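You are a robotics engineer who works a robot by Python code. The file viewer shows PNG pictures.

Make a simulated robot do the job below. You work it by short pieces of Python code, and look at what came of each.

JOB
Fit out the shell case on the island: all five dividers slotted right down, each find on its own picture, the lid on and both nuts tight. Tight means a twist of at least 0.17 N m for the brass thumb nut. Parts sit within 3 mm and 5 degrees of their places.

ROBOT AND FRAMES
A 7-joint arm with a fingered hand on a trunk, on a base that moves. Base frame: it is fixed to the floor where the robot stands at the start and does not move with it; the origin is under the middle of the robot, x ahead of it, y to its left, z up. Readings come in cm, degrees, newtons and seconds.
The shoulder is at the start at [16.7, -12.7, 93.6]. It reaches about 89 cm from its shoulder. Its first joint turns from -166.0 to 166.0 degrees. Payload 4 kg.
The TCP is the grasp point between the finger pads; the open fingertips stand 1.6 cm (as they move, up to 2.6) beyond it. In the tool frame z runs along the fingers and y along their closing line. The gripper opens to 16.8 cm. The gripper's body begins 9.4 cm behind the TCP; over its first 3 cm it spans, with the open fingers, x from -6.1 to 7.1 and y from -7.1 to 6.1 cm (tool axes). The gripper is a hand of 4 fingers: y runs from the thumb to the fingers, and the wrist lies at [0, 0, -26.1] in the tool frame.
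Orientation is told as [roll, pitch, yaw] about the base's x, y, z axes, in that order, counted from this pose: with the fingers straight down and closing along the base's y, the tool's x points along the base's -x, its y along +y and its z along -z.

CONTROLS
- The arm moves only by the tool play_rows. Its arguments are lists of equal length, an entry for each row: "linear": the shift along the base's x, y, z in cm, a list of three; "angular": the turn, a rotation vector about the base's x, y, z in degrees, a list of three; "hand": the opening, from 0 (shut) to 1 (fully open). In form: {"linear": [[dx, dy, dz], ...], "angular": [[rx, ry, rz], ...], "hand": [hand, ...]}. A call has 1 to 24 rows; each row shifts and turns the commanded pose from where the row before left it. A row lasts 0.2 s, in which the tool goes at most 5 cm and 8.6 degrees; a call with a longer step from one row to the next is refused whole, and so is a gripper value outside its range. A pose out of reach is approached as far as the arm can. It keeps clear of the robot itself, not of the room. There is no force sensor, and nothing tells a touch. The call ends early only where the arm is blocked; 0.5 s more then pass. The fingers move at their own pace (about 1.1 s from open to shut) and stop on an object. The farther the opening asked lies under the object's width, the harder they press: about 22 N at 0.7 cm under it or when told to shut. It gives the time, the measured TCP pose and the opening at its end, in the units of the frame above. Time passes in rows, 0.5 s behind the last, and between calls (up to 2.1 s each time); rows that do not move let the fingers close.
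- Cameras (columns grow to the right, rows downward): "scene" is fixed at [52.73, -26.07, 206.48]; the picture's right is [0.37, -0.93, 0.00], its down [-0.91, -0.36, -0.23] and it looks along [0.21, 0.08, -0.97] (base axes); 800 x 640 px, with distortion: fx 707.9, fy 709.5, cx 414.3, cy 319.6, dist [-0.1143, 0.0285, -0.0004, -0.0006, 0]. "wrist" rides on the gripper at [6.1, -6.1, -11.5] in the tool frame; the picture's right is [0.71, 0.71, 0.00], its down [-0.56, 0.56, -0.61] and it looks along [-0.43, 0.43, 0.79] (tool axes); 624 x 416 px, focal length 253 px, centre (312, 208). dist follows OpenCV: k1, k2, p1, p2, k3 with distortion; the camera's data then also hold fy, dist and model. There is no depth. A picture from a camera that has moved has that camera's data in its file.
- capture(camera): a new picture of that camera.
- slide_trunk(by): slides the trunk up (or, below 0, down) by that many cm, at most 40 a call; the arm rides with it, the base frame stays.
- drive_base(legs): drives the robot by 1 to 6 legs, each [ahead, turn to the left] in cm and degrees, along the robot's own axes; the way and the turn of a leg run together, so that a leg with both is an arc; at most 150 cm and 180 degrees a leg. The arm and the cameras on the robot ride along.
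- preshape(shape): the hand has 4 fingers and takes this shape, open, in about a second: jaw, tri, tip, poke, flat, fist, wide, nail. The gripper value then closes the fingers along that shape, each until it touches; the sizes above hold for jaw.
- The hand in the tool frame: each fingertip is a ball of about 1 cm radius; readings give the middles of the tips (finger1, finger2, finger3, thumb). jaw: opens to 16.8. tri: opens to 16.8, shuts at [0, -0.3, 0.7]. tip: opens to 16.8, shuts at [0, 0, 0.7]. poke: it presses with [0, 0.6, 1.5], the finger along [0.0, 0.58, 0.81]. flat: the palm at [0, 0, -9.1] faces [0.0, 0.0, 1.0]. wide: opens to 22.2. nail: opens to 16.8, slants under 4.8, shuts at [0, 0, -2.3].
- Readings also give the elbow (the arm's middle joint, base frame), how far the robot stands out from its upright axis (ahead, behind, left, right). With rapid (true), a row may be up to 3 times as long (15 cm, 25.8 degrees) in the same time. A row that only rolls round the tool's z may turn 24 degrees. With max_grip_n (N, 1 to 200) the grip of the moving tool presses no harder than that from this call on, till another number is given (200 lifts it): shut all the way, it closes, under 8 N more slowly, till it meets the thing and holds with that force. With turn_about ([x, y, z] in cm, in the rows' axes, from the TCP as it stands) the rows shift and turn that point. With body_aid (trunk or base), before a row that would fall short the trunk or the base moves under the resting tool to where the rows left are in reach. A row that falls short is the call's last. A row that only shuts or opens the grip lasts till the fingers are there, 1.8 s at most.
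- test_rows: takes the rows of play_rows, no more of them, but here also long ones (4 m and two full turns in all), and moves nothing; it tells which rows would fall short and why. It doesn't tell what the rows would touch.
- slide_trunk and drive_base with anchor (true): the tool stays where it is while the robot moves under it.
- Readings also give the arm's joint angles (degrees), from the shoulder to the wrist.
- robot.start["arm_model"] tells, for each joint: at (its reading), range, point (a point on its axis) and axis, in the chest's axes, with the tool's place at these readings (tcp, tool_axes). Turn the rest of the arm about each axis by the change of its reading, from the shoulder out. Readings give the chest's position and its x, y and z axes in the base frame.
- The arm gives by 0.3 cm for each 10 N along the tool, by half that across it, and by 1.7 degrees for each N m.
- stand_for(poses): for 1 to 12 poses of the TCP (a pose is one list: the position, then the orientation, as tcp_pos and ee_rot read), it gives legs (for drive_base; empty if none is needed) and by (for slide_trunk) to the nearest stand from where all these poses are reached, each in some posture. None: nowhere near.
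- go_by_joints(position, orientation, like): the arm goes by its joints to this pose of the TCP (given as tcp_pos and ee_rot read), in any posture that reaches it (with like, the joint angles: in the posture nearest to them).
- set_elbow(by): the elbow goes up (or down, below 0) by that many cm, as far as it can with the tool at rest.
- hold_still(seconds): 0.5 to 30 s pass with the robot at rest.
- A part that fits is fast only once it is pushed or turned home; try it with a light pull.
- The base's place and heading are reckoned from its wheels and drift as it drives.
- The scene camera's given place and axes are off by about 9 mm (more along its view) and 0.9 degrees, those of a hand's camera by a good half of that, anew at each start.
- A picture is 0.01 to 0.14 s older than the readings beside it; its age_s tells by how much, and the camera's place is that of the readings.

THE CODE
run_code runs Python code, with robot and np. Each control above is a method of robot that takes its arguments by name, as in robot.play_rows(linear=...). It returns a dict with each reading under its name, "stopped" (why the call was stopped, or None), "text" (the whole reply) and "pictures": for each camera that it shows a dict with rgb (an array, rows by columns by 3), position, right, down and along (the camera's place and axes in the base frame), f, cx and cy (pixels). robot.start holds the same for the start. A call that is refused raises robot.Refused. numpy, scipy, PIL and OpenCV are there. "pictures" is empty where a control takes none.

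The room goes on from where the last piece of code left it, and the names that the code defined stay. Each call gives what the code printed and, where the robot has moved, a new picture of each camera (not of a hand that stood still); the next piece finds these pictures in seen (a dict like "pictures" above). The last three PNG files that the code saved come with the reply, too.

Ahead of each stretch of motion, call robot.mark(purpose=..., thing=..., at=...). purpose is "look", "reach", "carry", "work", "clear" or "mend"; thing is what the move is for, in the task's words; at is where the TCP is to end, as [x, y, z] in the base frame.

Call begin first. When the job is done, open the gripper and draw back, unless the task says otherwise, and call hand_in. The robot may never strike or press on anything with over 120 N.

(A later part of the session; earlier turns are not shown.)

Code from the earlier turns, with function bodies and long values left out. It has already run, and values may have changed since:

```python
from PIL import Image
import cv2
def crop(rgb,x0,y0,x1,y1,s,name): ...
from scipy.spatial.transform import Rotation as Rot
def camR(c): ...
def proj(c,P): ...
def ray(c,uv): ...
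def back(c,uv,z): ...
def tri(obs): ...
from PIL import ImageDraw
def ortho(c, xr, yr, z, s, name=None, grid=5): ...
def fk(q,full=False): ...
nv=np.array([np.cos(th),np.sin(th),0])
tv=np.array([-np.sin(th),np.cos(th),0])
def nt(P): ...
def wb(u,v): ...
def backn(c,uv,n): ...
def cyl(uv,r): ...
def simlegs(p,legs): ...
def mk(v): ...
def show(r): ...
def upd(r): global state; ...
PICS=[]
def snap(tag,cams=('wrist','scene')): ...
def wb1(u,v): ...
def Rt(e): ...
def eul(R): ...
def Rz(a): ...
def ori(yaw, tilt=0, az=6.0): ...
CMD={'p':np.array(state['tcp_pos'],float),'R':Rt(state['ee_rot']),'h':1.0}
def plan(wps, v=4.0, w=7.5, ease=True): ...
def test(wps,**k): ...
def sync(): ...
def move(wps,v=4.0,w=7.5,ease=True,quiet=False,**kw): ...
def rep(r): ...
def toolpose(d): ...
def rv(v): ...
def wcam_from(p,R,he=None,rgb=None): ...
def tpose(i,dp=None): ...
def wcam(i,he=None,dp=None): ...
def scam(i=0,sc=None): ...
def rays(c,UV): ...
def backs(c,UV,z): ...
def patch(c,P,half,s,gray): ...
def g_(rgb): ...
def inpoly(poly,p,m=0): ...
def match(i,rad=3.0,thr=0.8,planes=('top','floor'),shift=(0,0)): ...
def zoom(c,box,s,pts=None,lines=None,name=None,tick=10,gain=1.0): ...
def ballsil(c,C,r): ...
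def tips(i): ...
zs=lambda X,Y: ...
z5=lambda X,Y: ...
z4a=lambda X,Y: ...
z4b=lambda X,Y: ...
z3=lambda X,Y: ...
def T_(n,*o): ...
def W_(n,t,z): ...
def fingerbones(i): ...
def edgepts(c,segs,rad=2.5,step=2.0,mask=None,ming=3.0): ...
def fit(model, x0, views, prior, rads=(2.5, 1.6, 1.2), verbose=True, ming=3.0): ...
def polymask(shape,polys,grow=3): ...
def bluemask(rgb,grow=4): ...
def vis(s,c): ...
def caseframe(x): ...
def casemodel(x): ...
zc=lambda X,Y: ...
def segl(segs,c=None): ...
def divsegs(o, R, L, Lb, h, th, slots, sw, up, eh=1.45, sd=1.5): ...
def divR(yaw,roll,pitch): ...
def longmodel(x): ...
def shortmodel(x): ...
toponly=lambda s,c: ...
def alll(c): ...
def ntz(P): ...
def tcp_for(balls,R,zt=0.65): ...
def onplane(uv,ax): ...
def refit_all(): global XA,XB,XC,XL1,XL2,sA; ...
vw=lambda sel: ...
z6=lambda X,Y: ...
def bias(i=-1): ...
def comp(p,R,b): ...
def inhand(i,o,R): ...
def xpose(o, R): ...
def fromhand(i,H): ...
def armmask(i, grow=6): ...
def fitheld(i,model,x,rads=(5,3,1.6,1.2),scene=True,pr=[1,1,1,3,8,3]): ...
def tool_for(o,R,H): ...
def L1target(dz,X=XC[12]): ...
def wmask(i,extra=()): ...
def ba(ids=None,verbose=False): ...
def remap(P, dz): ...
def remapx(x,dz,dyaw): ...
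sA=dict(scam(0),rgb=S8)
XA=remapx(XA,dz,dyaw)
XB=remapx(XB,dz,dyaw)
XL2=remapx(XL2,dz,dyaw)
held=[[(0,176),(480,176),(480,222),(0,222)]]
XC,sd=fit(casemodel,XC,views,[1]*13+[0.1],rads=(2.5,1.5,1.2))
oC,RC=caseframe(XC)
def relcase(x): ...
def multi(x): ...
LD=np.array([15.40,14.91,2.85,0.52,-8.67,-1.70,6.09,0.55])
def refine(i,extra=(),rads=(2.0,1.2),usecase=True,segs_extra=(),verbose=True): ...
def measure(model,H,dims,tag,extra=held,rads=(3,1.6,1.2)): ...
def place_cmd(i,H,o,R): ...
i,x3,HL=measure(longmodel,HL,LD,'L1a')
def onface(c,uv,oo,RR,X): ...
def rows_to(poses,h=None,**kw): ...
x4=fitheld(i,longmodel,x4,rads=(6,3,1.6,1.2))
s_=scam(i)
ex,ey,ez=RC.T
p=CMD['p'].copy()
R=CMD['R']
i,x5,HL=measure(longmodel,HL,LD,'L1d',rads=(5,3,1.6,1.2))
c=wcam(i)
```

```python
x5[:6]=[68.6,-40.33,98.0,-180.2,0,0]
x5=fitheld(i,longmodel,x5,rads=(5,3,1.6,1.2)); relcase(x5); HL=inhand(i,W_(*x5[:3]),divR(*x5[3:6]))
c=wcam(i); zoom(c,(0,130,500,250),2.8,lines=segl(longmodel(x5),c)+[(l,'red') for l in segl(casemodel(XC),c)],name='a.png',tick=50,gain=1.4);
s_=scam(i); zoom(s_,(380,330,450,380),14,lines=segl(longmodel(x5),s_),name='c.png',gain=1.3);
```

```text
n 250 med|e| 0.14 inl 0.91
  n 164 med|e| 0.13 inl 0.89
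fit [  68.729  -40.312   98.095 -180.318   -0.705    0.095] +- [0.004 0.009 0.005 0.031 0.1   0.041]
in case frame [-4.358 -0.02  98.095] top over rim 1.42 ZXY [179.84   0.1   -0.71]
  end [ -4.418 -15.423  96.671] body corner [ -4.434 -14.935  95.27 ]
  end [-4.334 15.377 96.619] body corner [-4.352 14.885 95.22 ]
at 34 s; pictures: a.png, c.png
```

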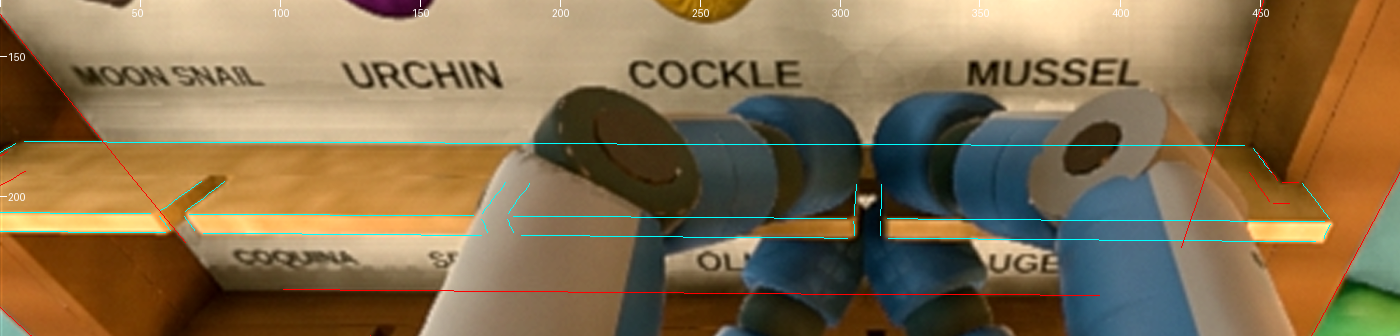

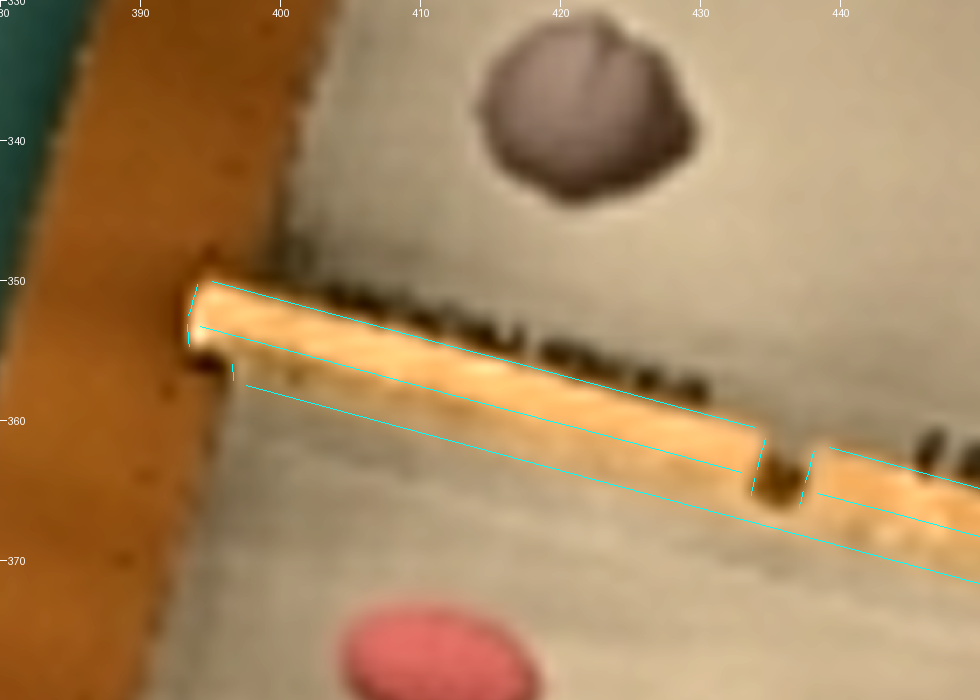

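```python
p,R=place_cmd(i,HL,*L1target(1.42)); print((RC.T@(p-CMD['p'])).round(3),np.degrees(Rot.from_matrix(R@CMD['R'].T).as_rotvec()).round(2))
p=CMD['p']+ex*(-0.11); R=Rz(0.16)@CMD['R']
rows_to([(p+ex*a+ez*c_,R) for a,c_ in [(0.05,-0.08),(0,-0.2),(-0.08,-0.3),(-0.16,-0.38),(-0.1,-0.45),(0,-0.55)]])
i,x5,HL=measure(longmodel,HL,LD,'L1e',rads=(5,3,1.6,1.2))
c=wcam(i); zoom(c,(0,130,500,250),2.8,lines=segl(longmodel(x5),c)+[(l,'red') for l in segl(casemodel(XC),c)],name='a.png',tick=50,gain=1.4);
```

```text
[-0.109  0.02  -0.012] [ 0.17 -0.69  0.16]
t 35.6 tcp [72.85, -38.93, 97.27] [-1.1, -1.9, 139.9] err [-0.    0.16 -0.01] [ 0.3 -0.1  0.1] grip 1.36 q [35.9, -19.5, 3.6, 120.8, -3.1, 56.7, 121.6] chest z 110.58
pose corr [-0.042  0.035 -0.003 -0.067  0.116  0.027] edges 233 matches 37 [np.float64(0.52), np.float64(0.2)]
  n 244 med|e| 0.11 inl 0.96
  n 169 med|e| 0.22 inl 0.86
fit [  68.575  -40.354   97.717 -179.791   -1.106   -1.348] +- [0.004 0.01  0.005 0.037 0.099 0.048]
in case frame [-4.511 -0.062 97.717] top over rim 1.042 ZXY [-179.63   -1.35   -1.11]
  end [ -4.44  -15.424  95.906] body corner [ -4.471 -14.901  94.518]
  end [-4.639 15.367 96.63 ] body corner [-4.663 14.91  95.219]
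at 36 s; pictures: scene, wrist, a.png
```

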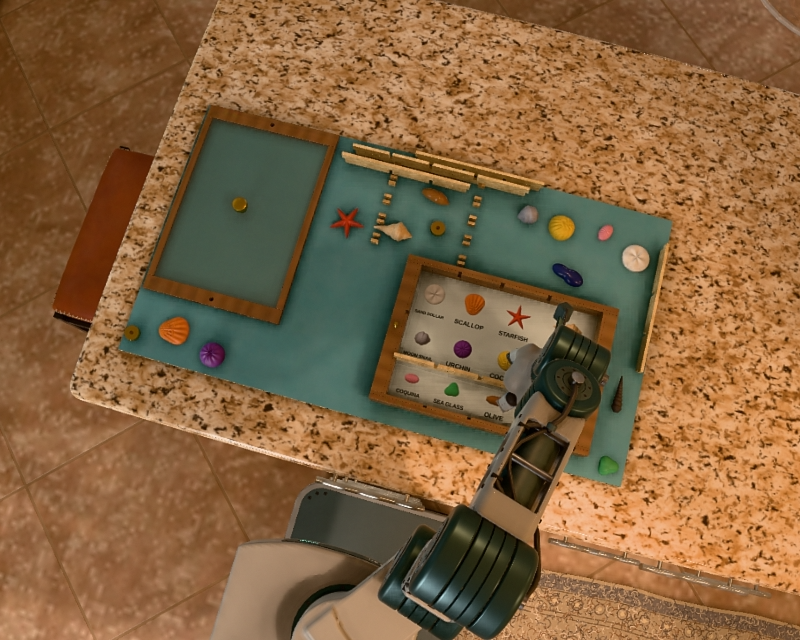

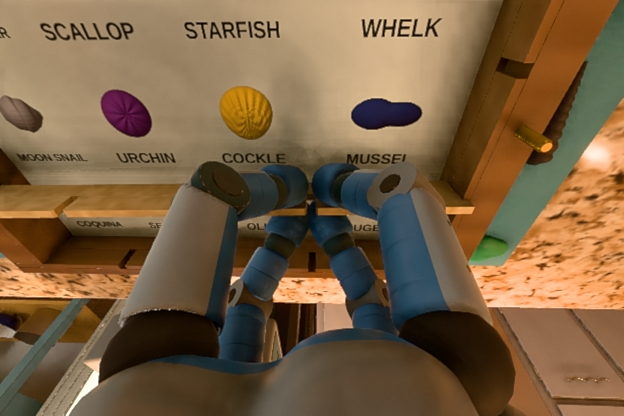

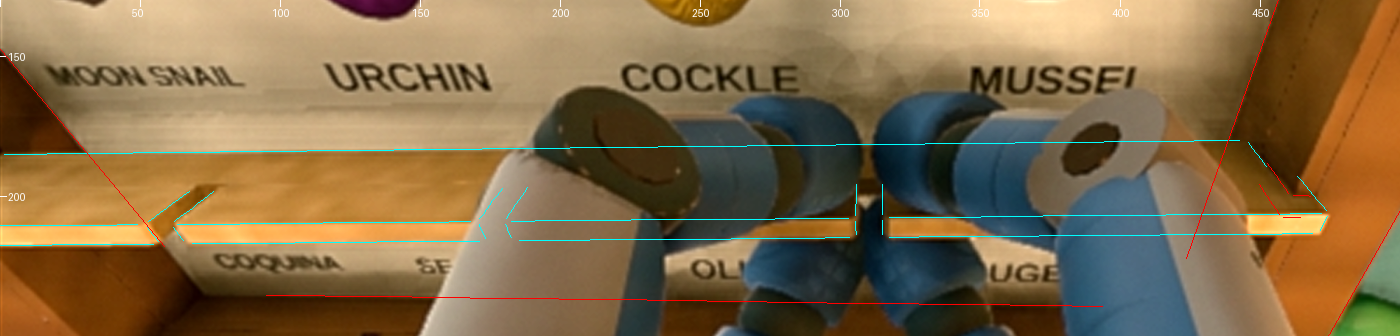

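```python
piv=oC+RC@np.array([-4.47,-15.2,96.0]); p,R=CMD['p'].copy(),CMD['R'].copy()
def about(p,R,piv,Rr,d=(0,0,0)): return piv+Rr@(p-piv)+np.array(d),Rr@R
rows_to([about(p,R,piv,Rz(a),ez*c_) for a,c_ in [(-0.12,0),(-0.24,-0.03),(-0.36,-0.06),(-0.48,-0.1),(-0.42,-0.2),(-0.33,-0.35)]])
i,x5,HL=measure(longmodel,HL,LD,'L1f',rads=(6,3,1.6,1.2))
c=wcam(i); zoom(c,(0,130,500,250),2.8,lines=segl(longmodel(x5),c)+[(l,'red') for l in segl(casemodel(XC),c)],name='a.png',tick=50,gain=1.4);
```

```text
t 37.3 tcp [72.81, -38.95, 96.96] [-0.9, -1.8, 139.5] err [-0.1   0.13  0.03] [ 0.1 -0.1  0. ] grip 1.35 q [35.8, -19.4, 3.9, 121.1, -3.0, 56.0, 121.9] chest z 110.58
pose corr [ 0.066  0.051 -0.036  0.003  0.011 -0.046] edges 234 matches 33 [np.float64(0.57), np.float64(0.19)]
  n 246 med|e| 0.16 inl 0.96
  n 170 med|e| 0.16 inl 0.94
fit [  68.648  -40.348   97.286 -180.101   -0.981   -0.288] +- [0.004 0.01  0.006 0.036 0.098 0.046]
in case frame [-4.439 -0.057 97.286] top over rim 0.611 ZXY [-179.94   -0.29   -0.98]
  end [ -4.447 -15.449  95.759] body corner [ -4.472 -14.952  94.361]
  end [-4.48  15.35  95.914] body corner [-4.504 14.868 94.511]
at 37 s; pictures: scene, wrist, a.png
```

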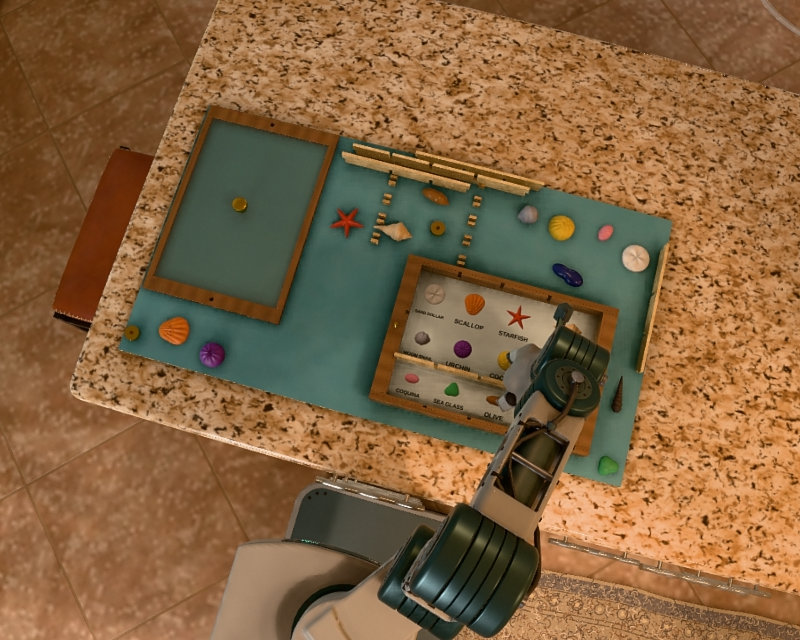

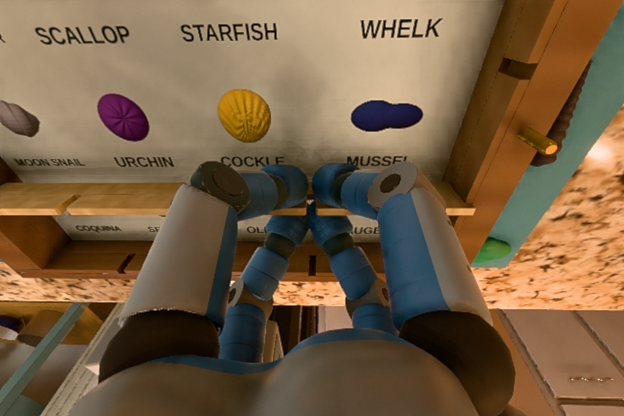

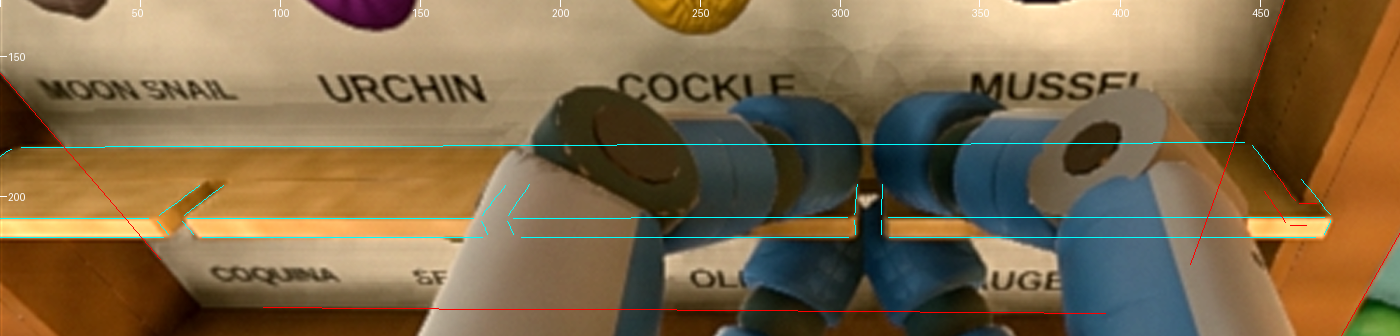

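```python
robot.mark(purpose='work',thing='first long divider',at=(CMD['p']-ez*0.9).round(1).tolist())
p,R=CMD['p'].copy(),CMD['R'].copy()
rows_to([(p-ez*c_,R) for c_ in (0.3,0.6,0.9,1.15)])
i,x5,HL=measure(longmodel,HL,LD,'L1g',rads=(6,3,1.6,1.2))
c=wcam(i); zoom(c,(0,130,500,250),2.8,lines=segl(longmodel(x5),c)+[(l,'red') for l in segl(casemodel(XC),c)],name='a.png',tick=50,gain=1.4);
```

```text
t 38.6 tcp [72.82, -38.86, 96.04] [-1.1, -1.6, 139.5] err [-0.09  0.22  0.26] [ 0.1 -0.4  0. ] grip 1.39 q [35.7, -19.3, 4.8, 122.0, -2.9, 54.1, 121.8] chest z 110.59
pose corr [ 0.006  0.029 -0.02  -0.054  0.157 -0.01 ] edges 221 matches 25 [np.float64(0.49), np.float64(0.23)]
  n 248 med|e| 0.16 inl 0.95
  n 164 med|e| 0.18 inl 0.87
fit [  68.649  -40.336   96.448 -180.065   -1.165    0.122] +- [0.005 0.011 0.006 0.039 0.1   0.05 ]
in case frame [-4.438 -0.045 96.448] top over rim -0.227 ZXY [-179.9     0.12   -1.17]
  end [ -4.441 -15.448  95.031] body corner [ -4.47  -14.961  93.63 ]
  end [-4.493 15.352 94.965] body corner [-4.521 14.859 93.567]
at 39 s; pictures: scene, wrist, a.png
```

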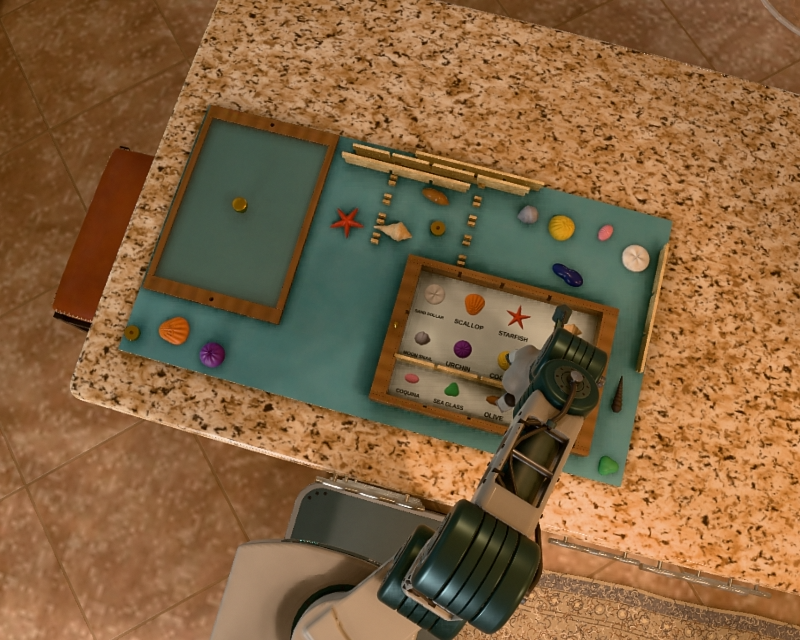

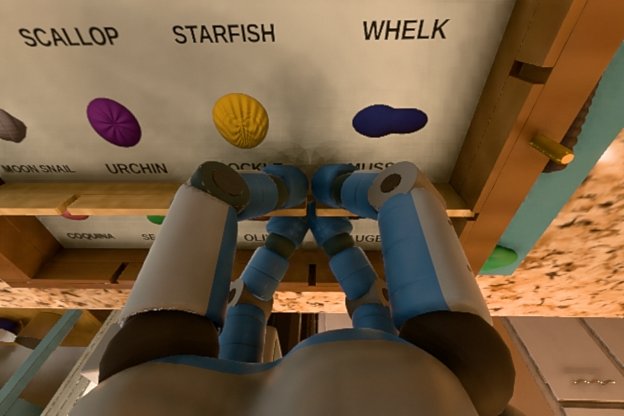

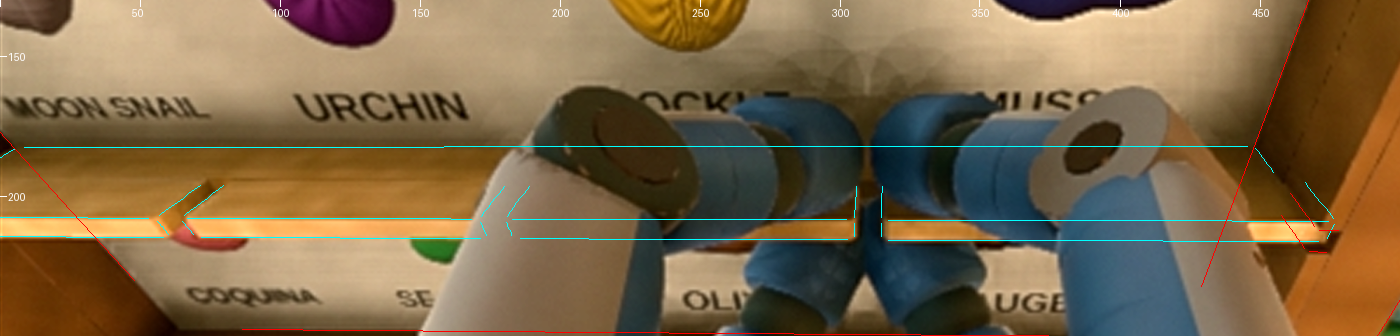

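```python
XL1_in=x5.copy()
SD=np.array([11.15,10.68,2.85,0.52,-4.5,2.6,0.52])
vw=lambda sel:[(sA,None,sel,0.6)]+[(wcam(k),wmask(k,e),sel,w) for k,w,e in ((4,.5,()),(5,1,()),(6,1.3,()),(7,1.3,()),(8,1.3,held))]
XA,sd=fit(shortmodel,np.concatenate([XA[:6],SD]),vw(vis),[1,1,1,2,.02,.02,.1,.1,.02,.02,.1,.1,.1],rads=(2,1.2,1.0)); print('A',XA.round(3))
XL2[6:10]=LD[:4]; XL2[2]=XA[2]; XB[2]=XA[2]; XB[6:10]=XA[6:10]
XL2,sd=fit(longmodel,XL2,vw(toponly),[1,1,.01,2,.02,.02,.01,.01,.01,.01,.1,.1,.1,.1],rads=(1.6,1.2,1.0)); print('L2',XL2.round(3))
XB,sd=fit(shortmodel,XB,vw(toponly),[1,1,.01,2,.02,.02,.01,.01,.01,.01,.1,.1,.1],rads=(1.6,1.2,1.0)); print('B',XB.round(3))
s_=scam(len(PICS)-1)
def orthoNT(c,nr,tr,z,s,name=None,grid=2,gain=1.3,lines=()):
    ns=np.arange(nr[1],nr[0],-1/s); ts=np.arange(tr[1],tr[0],-1/s); N,T=np.meshgrid(ns,ts,indexing='ij')
    P=np.outer(N.ravel(),nv)+np.outer(T.ravel(),tv); P[:,2]=z; uv=proj(c,P).astype(np.float32); uv[(P-c['position'])@c['along']<=0]=-100
    im=cv2.remap(c['rgb'],uv[:,0].reshape(N.shape),uv[:,1].reshape(N.shape),cv2.INTER_CUBIC); im=Image.fromarray(np.clip(im*float(gain),0,255).astype(np.uint8)); d=ImageDraw.Draw(im)
    for n in np.arange(np.ceil(nr[0]/grid)*grid,nr[1],grid):
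        r=(nr[1]-n)*s; d.text((2,r-5),'%g'%n,fill='white')
        for t in np.arange(np.ceil(tr[0]/grid)*grid,tr[1],grid):
            cc=(tr[1]-t)*s; d.line([(cc-2,r),(cc+2,r)],fill='cyan'); d.line([(cc,r-2),(cc,r+2)],fill='cyan')
    for t in np.arange(np.ceil(tr[0]/grid)*grid,tr[1],grid): d.text(((tr[1]-t)*s-8,2),'%g'%t,fill='white')
    for L in lines:
        col='red'
        if isinstance(L,tuple): L,col=L
        d.line([((tr[1]-p@tv)*s,(nr[1]-p@nv)*s) for p in np.array(L)],fill=col)
    if name: im.save(name)
    return im
orthoNT(s_,(84,107),(-44,-2),93.6,33,'a.png');
```

```text
n 201 med|e| 0.13 inl 0.97
  n 98 med|e| 0.12 inl 0.9
  n 165 med|e| 0.11 inl 0.96
  n 69 med|e| 0.24 inl 0.81
  n 56 med|e| 0.15 inl 0.98
  n 14 med|e| 0.02 inl 1.0
A [ 99.714 -18.382  95.666  -0.352  -0.034   0.003  11.143  10.686   2.859   0.531  -4.429   2.558   0.48 ]
  n 178 med|e| 0.19 inl 0.96
  n 99 med|e| 0.16 inl 0.95
  n 113 med|e| 0.13 inl 0.99
  n 120 med|e| 0.12 inl 0.92
  n 153 med|e| 0.13 inl 0.98
  n 143 med|e| 0.12 inl 0.9
L2 [101.707 -23.915  95.663  -0.14   -0.011  -0.025  15.397  14.91    2.85    0.559  -6.117   1.664   8.727   0.533]
  n 134 med|e| 0.16 inl 1.0
  n 72 med|e| 0.26 inl 0.94
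  n 95 med|e| 0.12 inl 0.94
  n 64 med|e| 0.19 inl 0.97
  n 81 med|e| 0.19 inl 0.9
  n 79 med|e| 0.18 inl 0.95
B [103.207 -30.321  95.658   0.233  -0.004  -0.016  11.143  10.686   2.859   0.519  -4.485   2.59    0.458]
at 39 s; pictures: a.png
```

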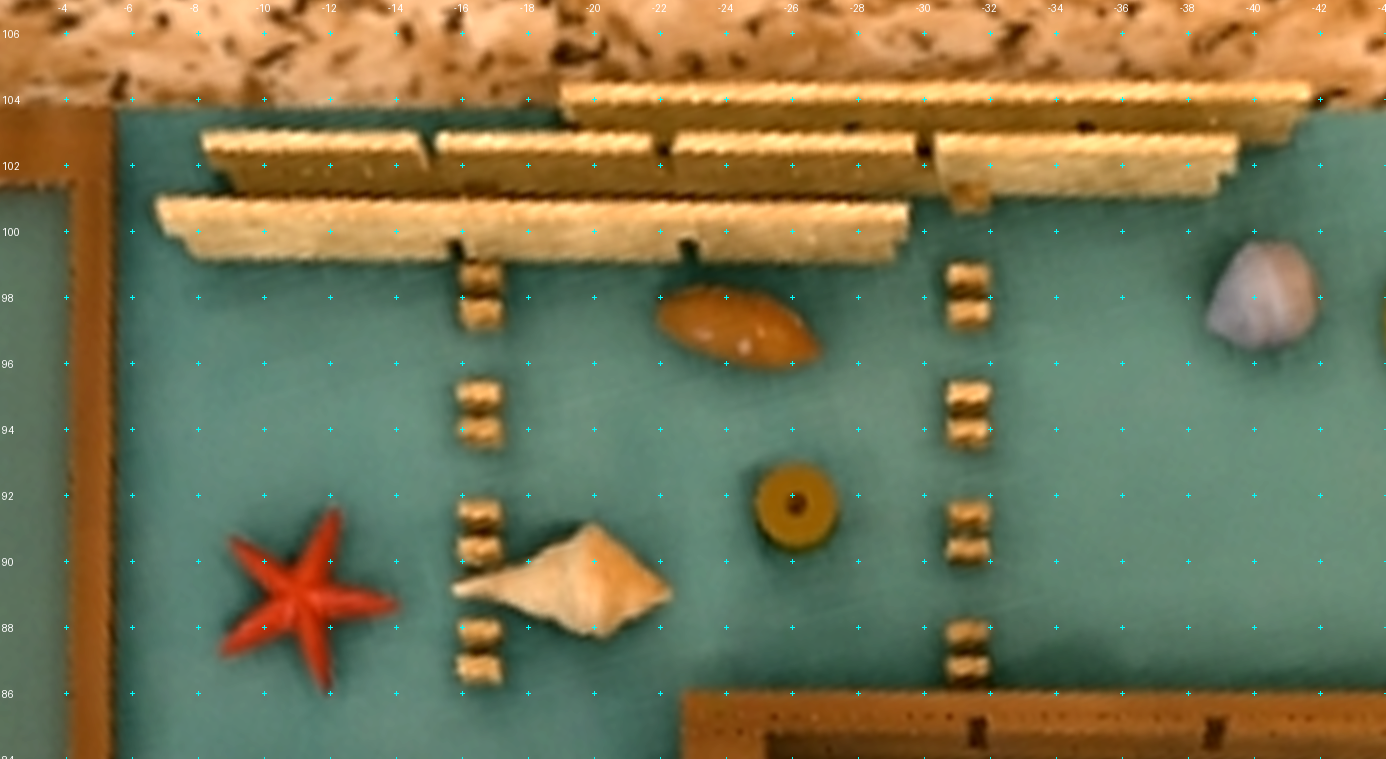

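```python
robot.mark(purpose='clear',thing='first long divider',at=(CMD['p']+ez*4).round(1).tolist())
move([(CMD['p']+ez*0.25,None,0.16)],quiet=True)
TH=18.0; tg=-19.2
RA=ori(6+XA[3]-45,TH)
def tcp_from_far(Fn,Fz,t,R,th,D,zt=0.45):
    c=W_(Fn-D/2*np.cos(np.radians(th)),t,Fz-D/2*np.sin(np.radians(th))); return tcp_for(c,R,zt)
pre=tcp_from_far(100.7,98.4,tg,RA,TH,3.0)
p0,R0_=CMD['p'].copy(),CMD['R'].copy()
wps=[(p0+ez*4.2,None,0.16,2.5),(W_(80,-35,102),Rz(90)@R0_,0.16),(pre+np.array([0,0,1.6])-nv*2,Rz(-10)@ori(6+XA[3]-45,TH-1),0.16),(pre,RA,0.16)]
test(wps,w=8.4)
robot.mark(purpose='reach',thing='short divider that blocks the second long one',at=(pre-ez*3).round(1).tolist())
r=move(wps,w=8.4); print(r['fingertips'])
d=snap('preA'); i=len(PICS)-1; refine(i,usecase=False,segs_extra=shortmodel(XA)+[s for s in longmodel(XL2)+shortmodel(XB) if s[2] in('top','end','slottop')])
c=wcam(i); zoom(c,(200,130,420,300),6,lines=segl(shortmodel(XA),c)+[(l,'red') for l in segl([s for s in longmodel(XL2) if s[2]=='top'],c)]+[(ballsil(c,t,1.0),'yellow') for t in tips(i)],name='a.png',gain=1.3);
print([ntz(t) for t in tips(i)])
```

```text
4 every row is in reach
fingertips at the last pose, as now bent (base frame): [[99.3, -7.3, 97.3], [101.6, -7.5, 98.2], [101.9, -9.6, 98.2], [99.6, -10.1, 97.4]]
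t 45.1 tcp [100.56, -8.58, 98.34] [12.9, -12.6, -41.0] err [-0.04  0.15 -0.02] [-0.1  0.  -0.2] grip 2.83 q [9.6, -26.1, 48.6, 52.6, 10.3, 61.2, -38.5] chest z 110.55
[[2.24, 0.01, 0.62], [-0.02, 2.29, 0.58], [-2.3, 0.03, 0.63], [-0.05, -2.43, 0.59]]
pose corr [-0.005 -0.007 -0.013 -0.073  0.047  0.018] edges 301 matches 17 [np.float64(0.38), np.float64(0.21)]
[array([ 97.85, -17.51,  97.25]), array([100.89, -17.53,  98.27]), array([100.89, -20.74,  98.23]), array([ 97.71, -20.86,  97.24])]
at 45 s; pictures: scene, wrist, a.png
```

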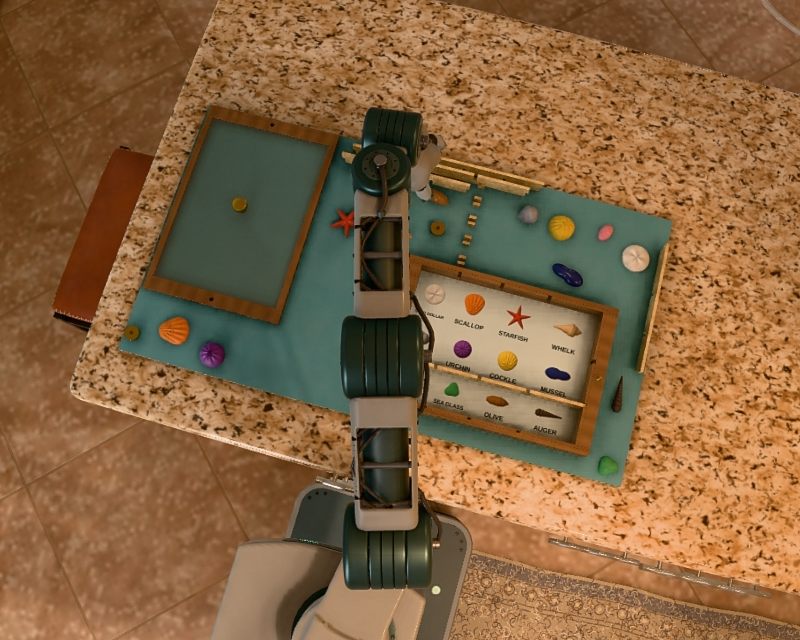

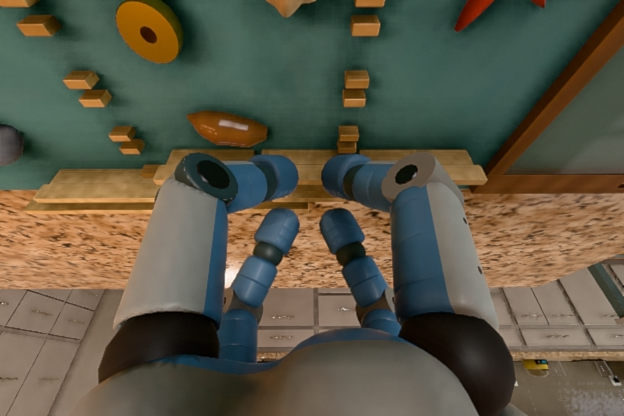

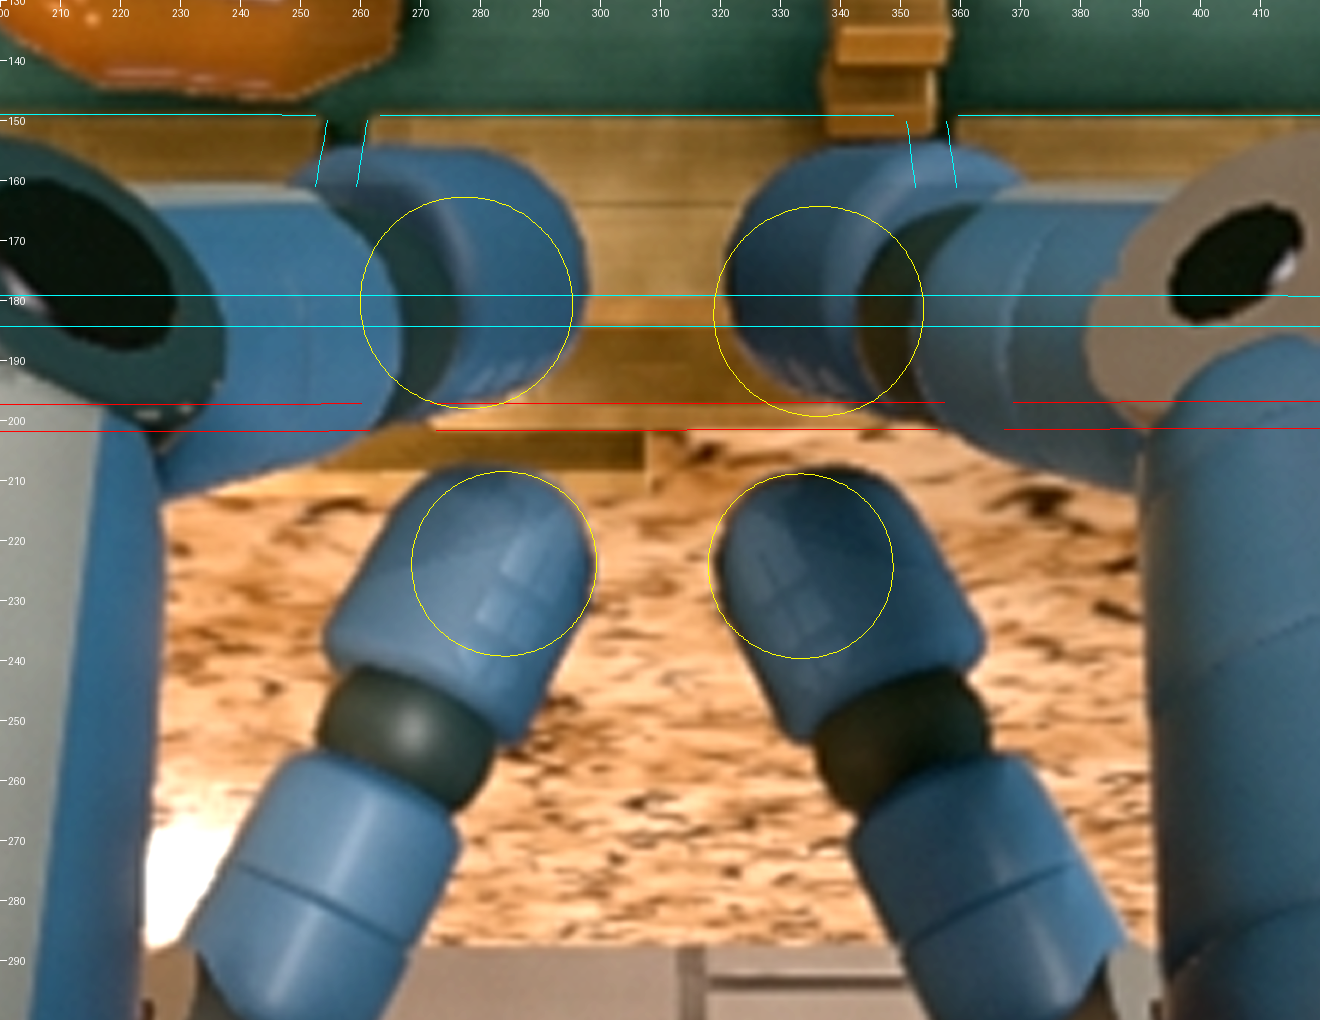

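```python
tg=-13.3
def far_cmd(Fn,Fz,t,i,D=2.83): return comp(tcp_from_far(Fn,Fz,t,RA,TH,D,0.6),RA,bias(i))
p,R=far_cmd(100.52,97.0,tg,i)
r=move([(p+np.array([0,0,0.9])-tv*1.0,R,0.122),(p,R,0.122)],v=2.5); print(r['fingertips'])
d=snap('preA2'); i=len(PICS)-1; refine(i,usecase=False,segs_extra=shortmodel(XA)+[s for s in longmodel(XL2)+shortmodel(XB) if s[2] in('top','end','slottop')])
c=wcam(i); zoom(c,(200,130,420,300),6,lines=segl(shortmodel(XA),c)+[(l,'red') for l in segl([s for s in longmodel(XL2) if s[2]=='top'],c)]+[(ballsil(c,t,1.0),'yellow') for t in tips(i)],name='a.png',gain=1.3);
print([ntz(t) for t in tips(i)])
```

```text
t 46.4 tcp [99.72, -2.83, 97.03] [12.9, -12.5, -40.5] err [-0.12  0.14 -0.15] [-0.2  0.2  0.1] grip 2.0 q [3.9, -25.1, 51.9, 49.2, 12.9, 61.4, -36.6] chest z 110.55
[[1.64, 0.03, 0.54], [0.02, 1.6, 0.48], [-1.44, 0.03, 0.56], [-0.02, -1.79, 0.63]]
pose corr [-0.075  0.032  0.036 -0.078 -0.016 -0.096] edges 350 matches 5 [np.float64(0.67), np.float64(0.24)]
[array([ 97.96, -12.1 ,  96.26]), array([100.08, -12.14,  97.01]), array([100.03, -14.28,  96.91]), array([ 97.87, -14.56,  96.14])]
at 47 s; pictures: scene, wrist, a.png
```

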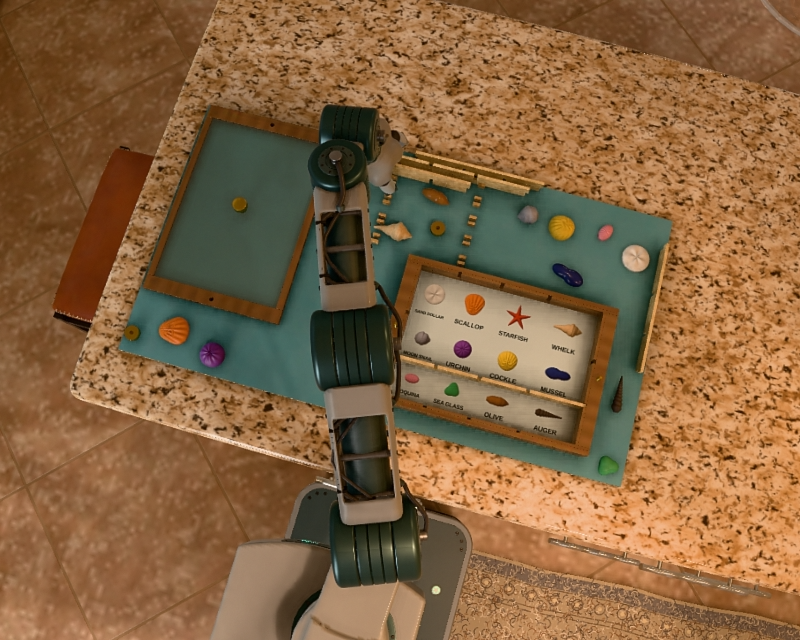

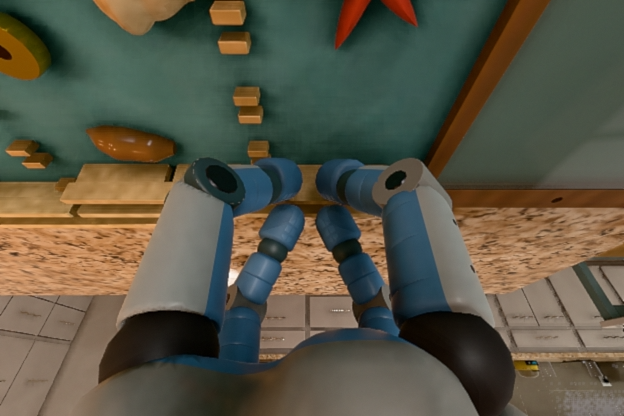

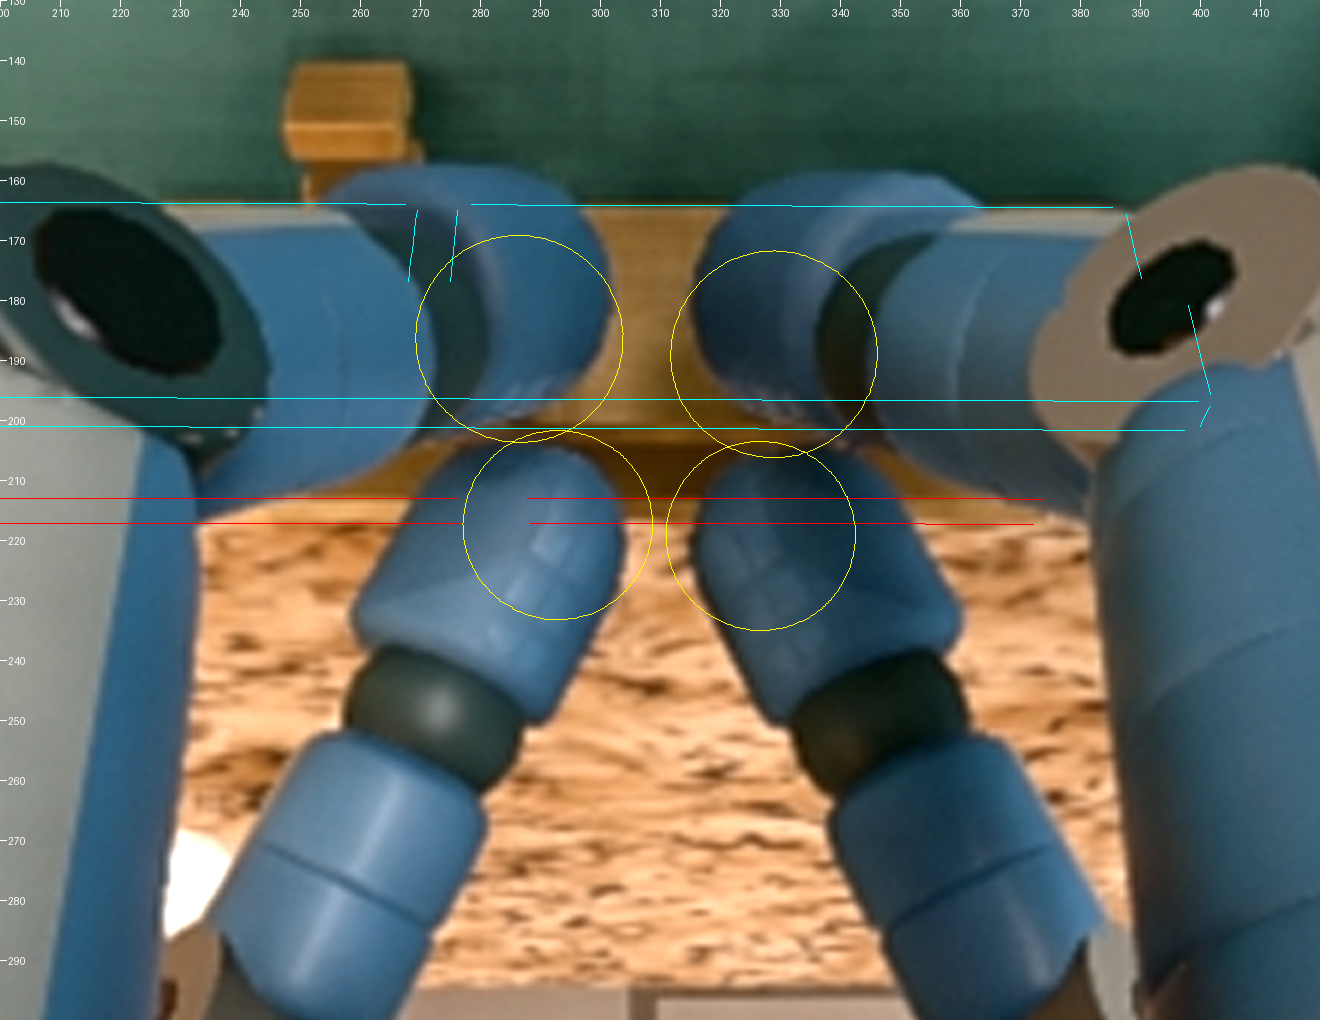

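```python
def tips(i):
    p,R=tpose(i); s_=PICS[i]['state']; r=s_['grip_width']/2+1.08
    return [p+R@np.array([a*r,b*r,0.72]) for a,b in((1,0),(0,1),(-1,0),(0,-1))]
LL=segl(shortmodel(XA),c)+[(l,'red') for l in segl([s for s in longmodel(XL2) if s[2]=='top'],c)]+[(ballsil(c,t,1.1),'yellow') for t in tips(i)]
zoom(c,(30,140,380,245),4,lines=LL,name='a.png',gain=1.5); zoom(c,(30,140,380,245),4,name='b.png',gain=1.5)
print([ntz(t) for t in tips(i)])
```

```text
[array([ 97.7 , -11.81,  95.99]), array([100.5 , -11.81,  96.89]), array([100.49, -14.76,  96.89]), array([ 97.69, -14.75,  95.99])]
at 47 s; pictures: a.png, b.png
```

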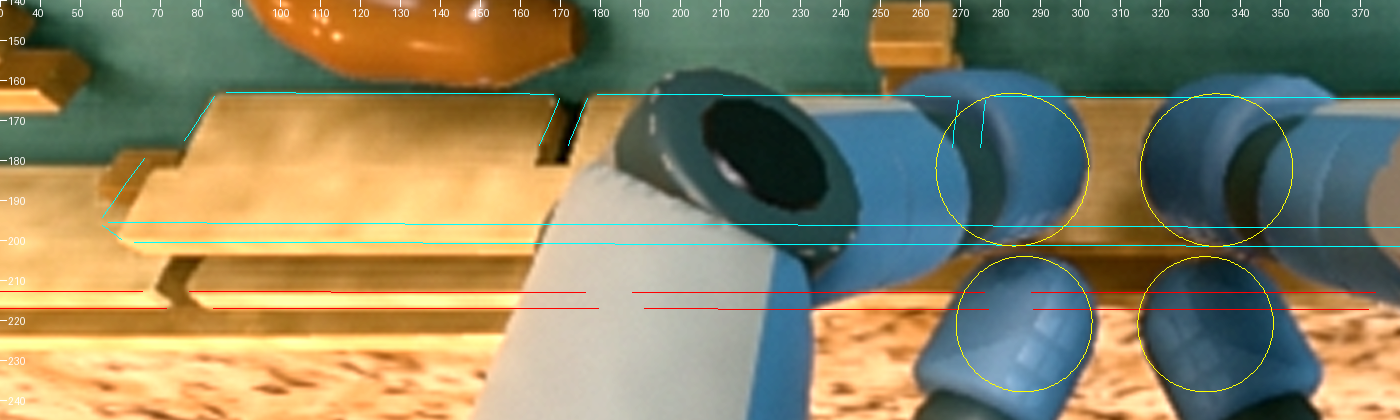

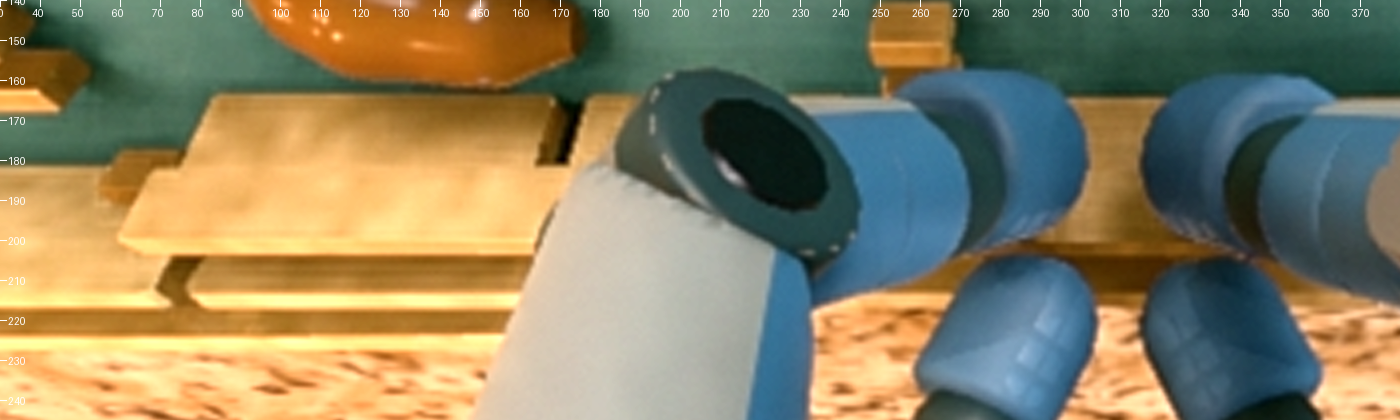

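```python
d=snap('preA3'); i=len(PICS)-1; print(d['state']['time_s'],d['state']['fingertips'],d['state']['grip_width'],d['state']['tcp_pos'])
refine(i,usecase=False,segs_extra=[s for s in longmodel(XL2)+shortmodel(XB) if s[2] in('top','end','slottop')])
c=wcam(i)
xa=fitheld(i,shortmodel,XA.copy(),rads=(5,3,1.6,1.2),pr=[1,1,.2,3,20,.5])
LL=segl(shortmodel(XA),c)+[(l,'red') for l in segl([s for s in longmodel(XL2) if s[2]=='top'],c)]+[(ballsil(c,t,1.1),'yellow') for t in tips(i)]
zoom(c,(30,140,380,245),4,lines=LL,name='a.png',gain=1.5)
s_=scam(i); zoom(s_,(380,135,555,215),8,lines=segl(shortmodel(XA),s_),name='b.png',gain=1.3);
```

```text
46.4 [[1.64, 0.03, 0.54], [0.02, 1.6, 0.48], [-1.44, 0.03, 0.56], [-0.02, -1.79, 0.63]] 2.0 [99.72, -2.83, 97.03]
pose corr [-0.084 -0.026  0.04  -0.041 -0.057 -0.036] edges 247 matches 5 [np.float64(0.66), np.float64(0.29)]
  n 142 med|e| 0.15 inl 0.89
  n 102 med|e| 0.24 inl 0.71
fit [100.051 -18.419  95.671  -0.258   8.394  -0.01 ] +- [0.02  0.012 0.017 0.092 0.182 0.085]
at 47 s; pictures: a.png, b.png
```

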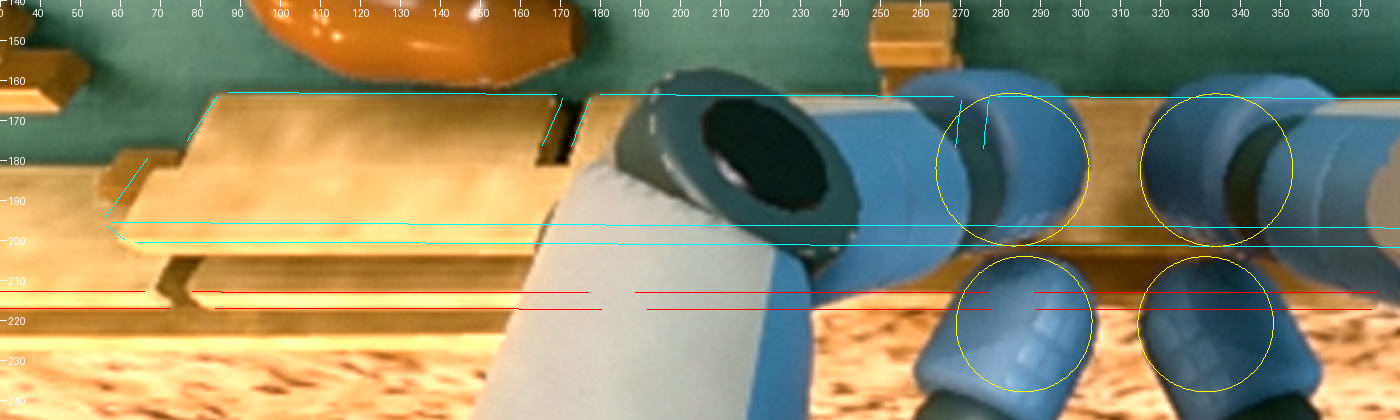

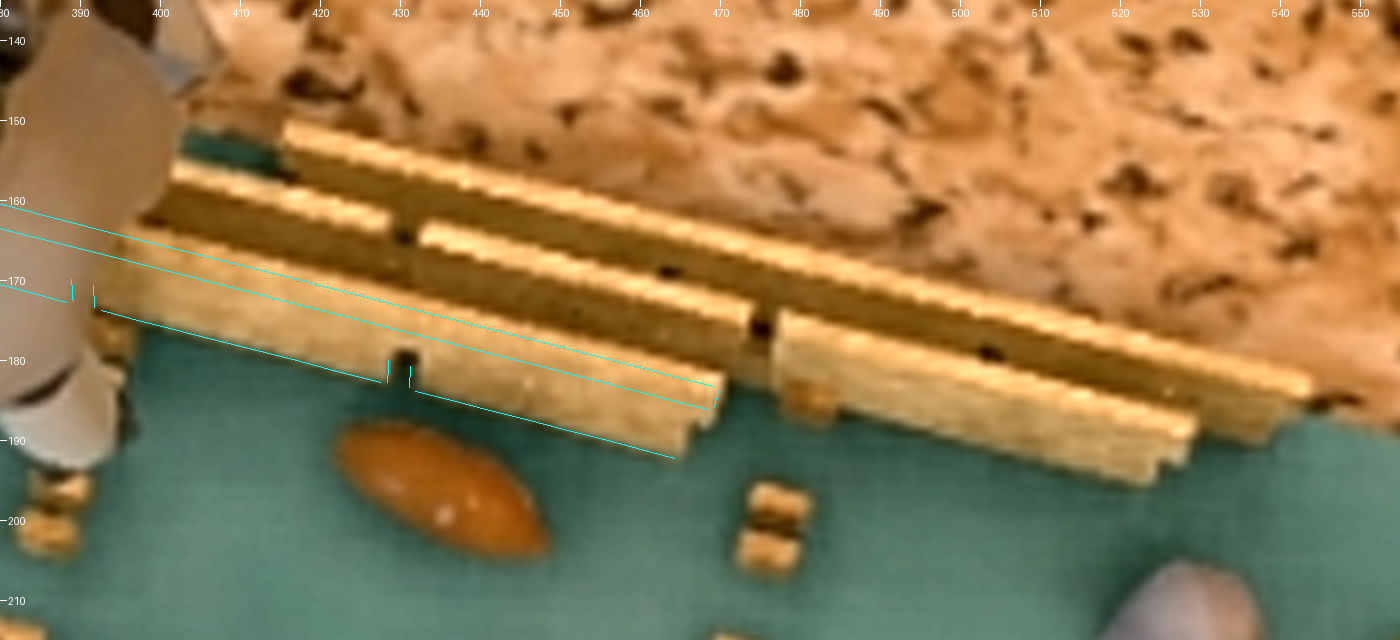

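```python
r=upd(robot.hold_still(seconds=0.5)); print(r['text'])
d=snap('preA4'); i=len(PICS)-1
refine(i,usecase=False,segs_extra=[s for s in longmodel(XL2)+shortmodel(XB) if s[2] in('top','end','slottop')])
c=wcam(i)
xa=fitheld(i,shortmodel,xa,rads=(5,3,1.6,1.2),pr=[1,1,.2,3,20,.5])
LL=segl(shortmodel(XA),c)+[(l,'red') for l in segl([s for s in longmodel(XL2) if s[2]=='top'],c)]+[(ballsil(c,t,1.1),'yellow') for t in tips(i)]
zoom(c,(30,140,380,245),4,lines=LL,name='a.png',gain=1.5); zoom(c,(250,150,370,245),10,name='b.png',gain=2.0);
```

```text
time_s: 47.1
tcp_pos: [99.71, -2.84, 97.04]
ee_rot: [12.9, -12.5, -40.5]
grip_width: 2.13
shape: jaw
fingertips: [[2.02, 0.03, 0.7], [-0.04, 1.99, 0.74], [-2.17, -0.01, 0.81], [-0.01, -1.98, 0.74]]
joint angles: [3.9, -25.2, 51.9, 49.3, 12.8, 61.4, -36.5]
elbow: [65.53, -15.32, 123.62]
trunk travel left (down, up): [-58.9, 0.1]
robot x, y, heading: [22.57, -26.68, 5.6]
stands out: [83.6, 26.1, 26.7, 26.7]
chest position: [22.48, -26.5, 110.55]
chest axes: [[0.9956, 0.0935, 0.0], [-0.0935, 0.9956, -0.0001], [0.0, 0.0001, 1.0]]
pose corr [-0.094 -0.008  0.042 -0.052 -0.056 -0.113] edges 233 matches 5 [np.float64(0.22), np.float64(0.4)]
  n 107 med|e| 0.1 inl 0.96
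  n 90 med|e| 0.18 inl 0.9
fit [100.284 -18.505  95.628  -0.18   12.074   0.151] +- [0.022 0.027 0.017 0.169 0.216 0.133]
at 47 s; pictures: scene, wrist, a.png, b.png
```

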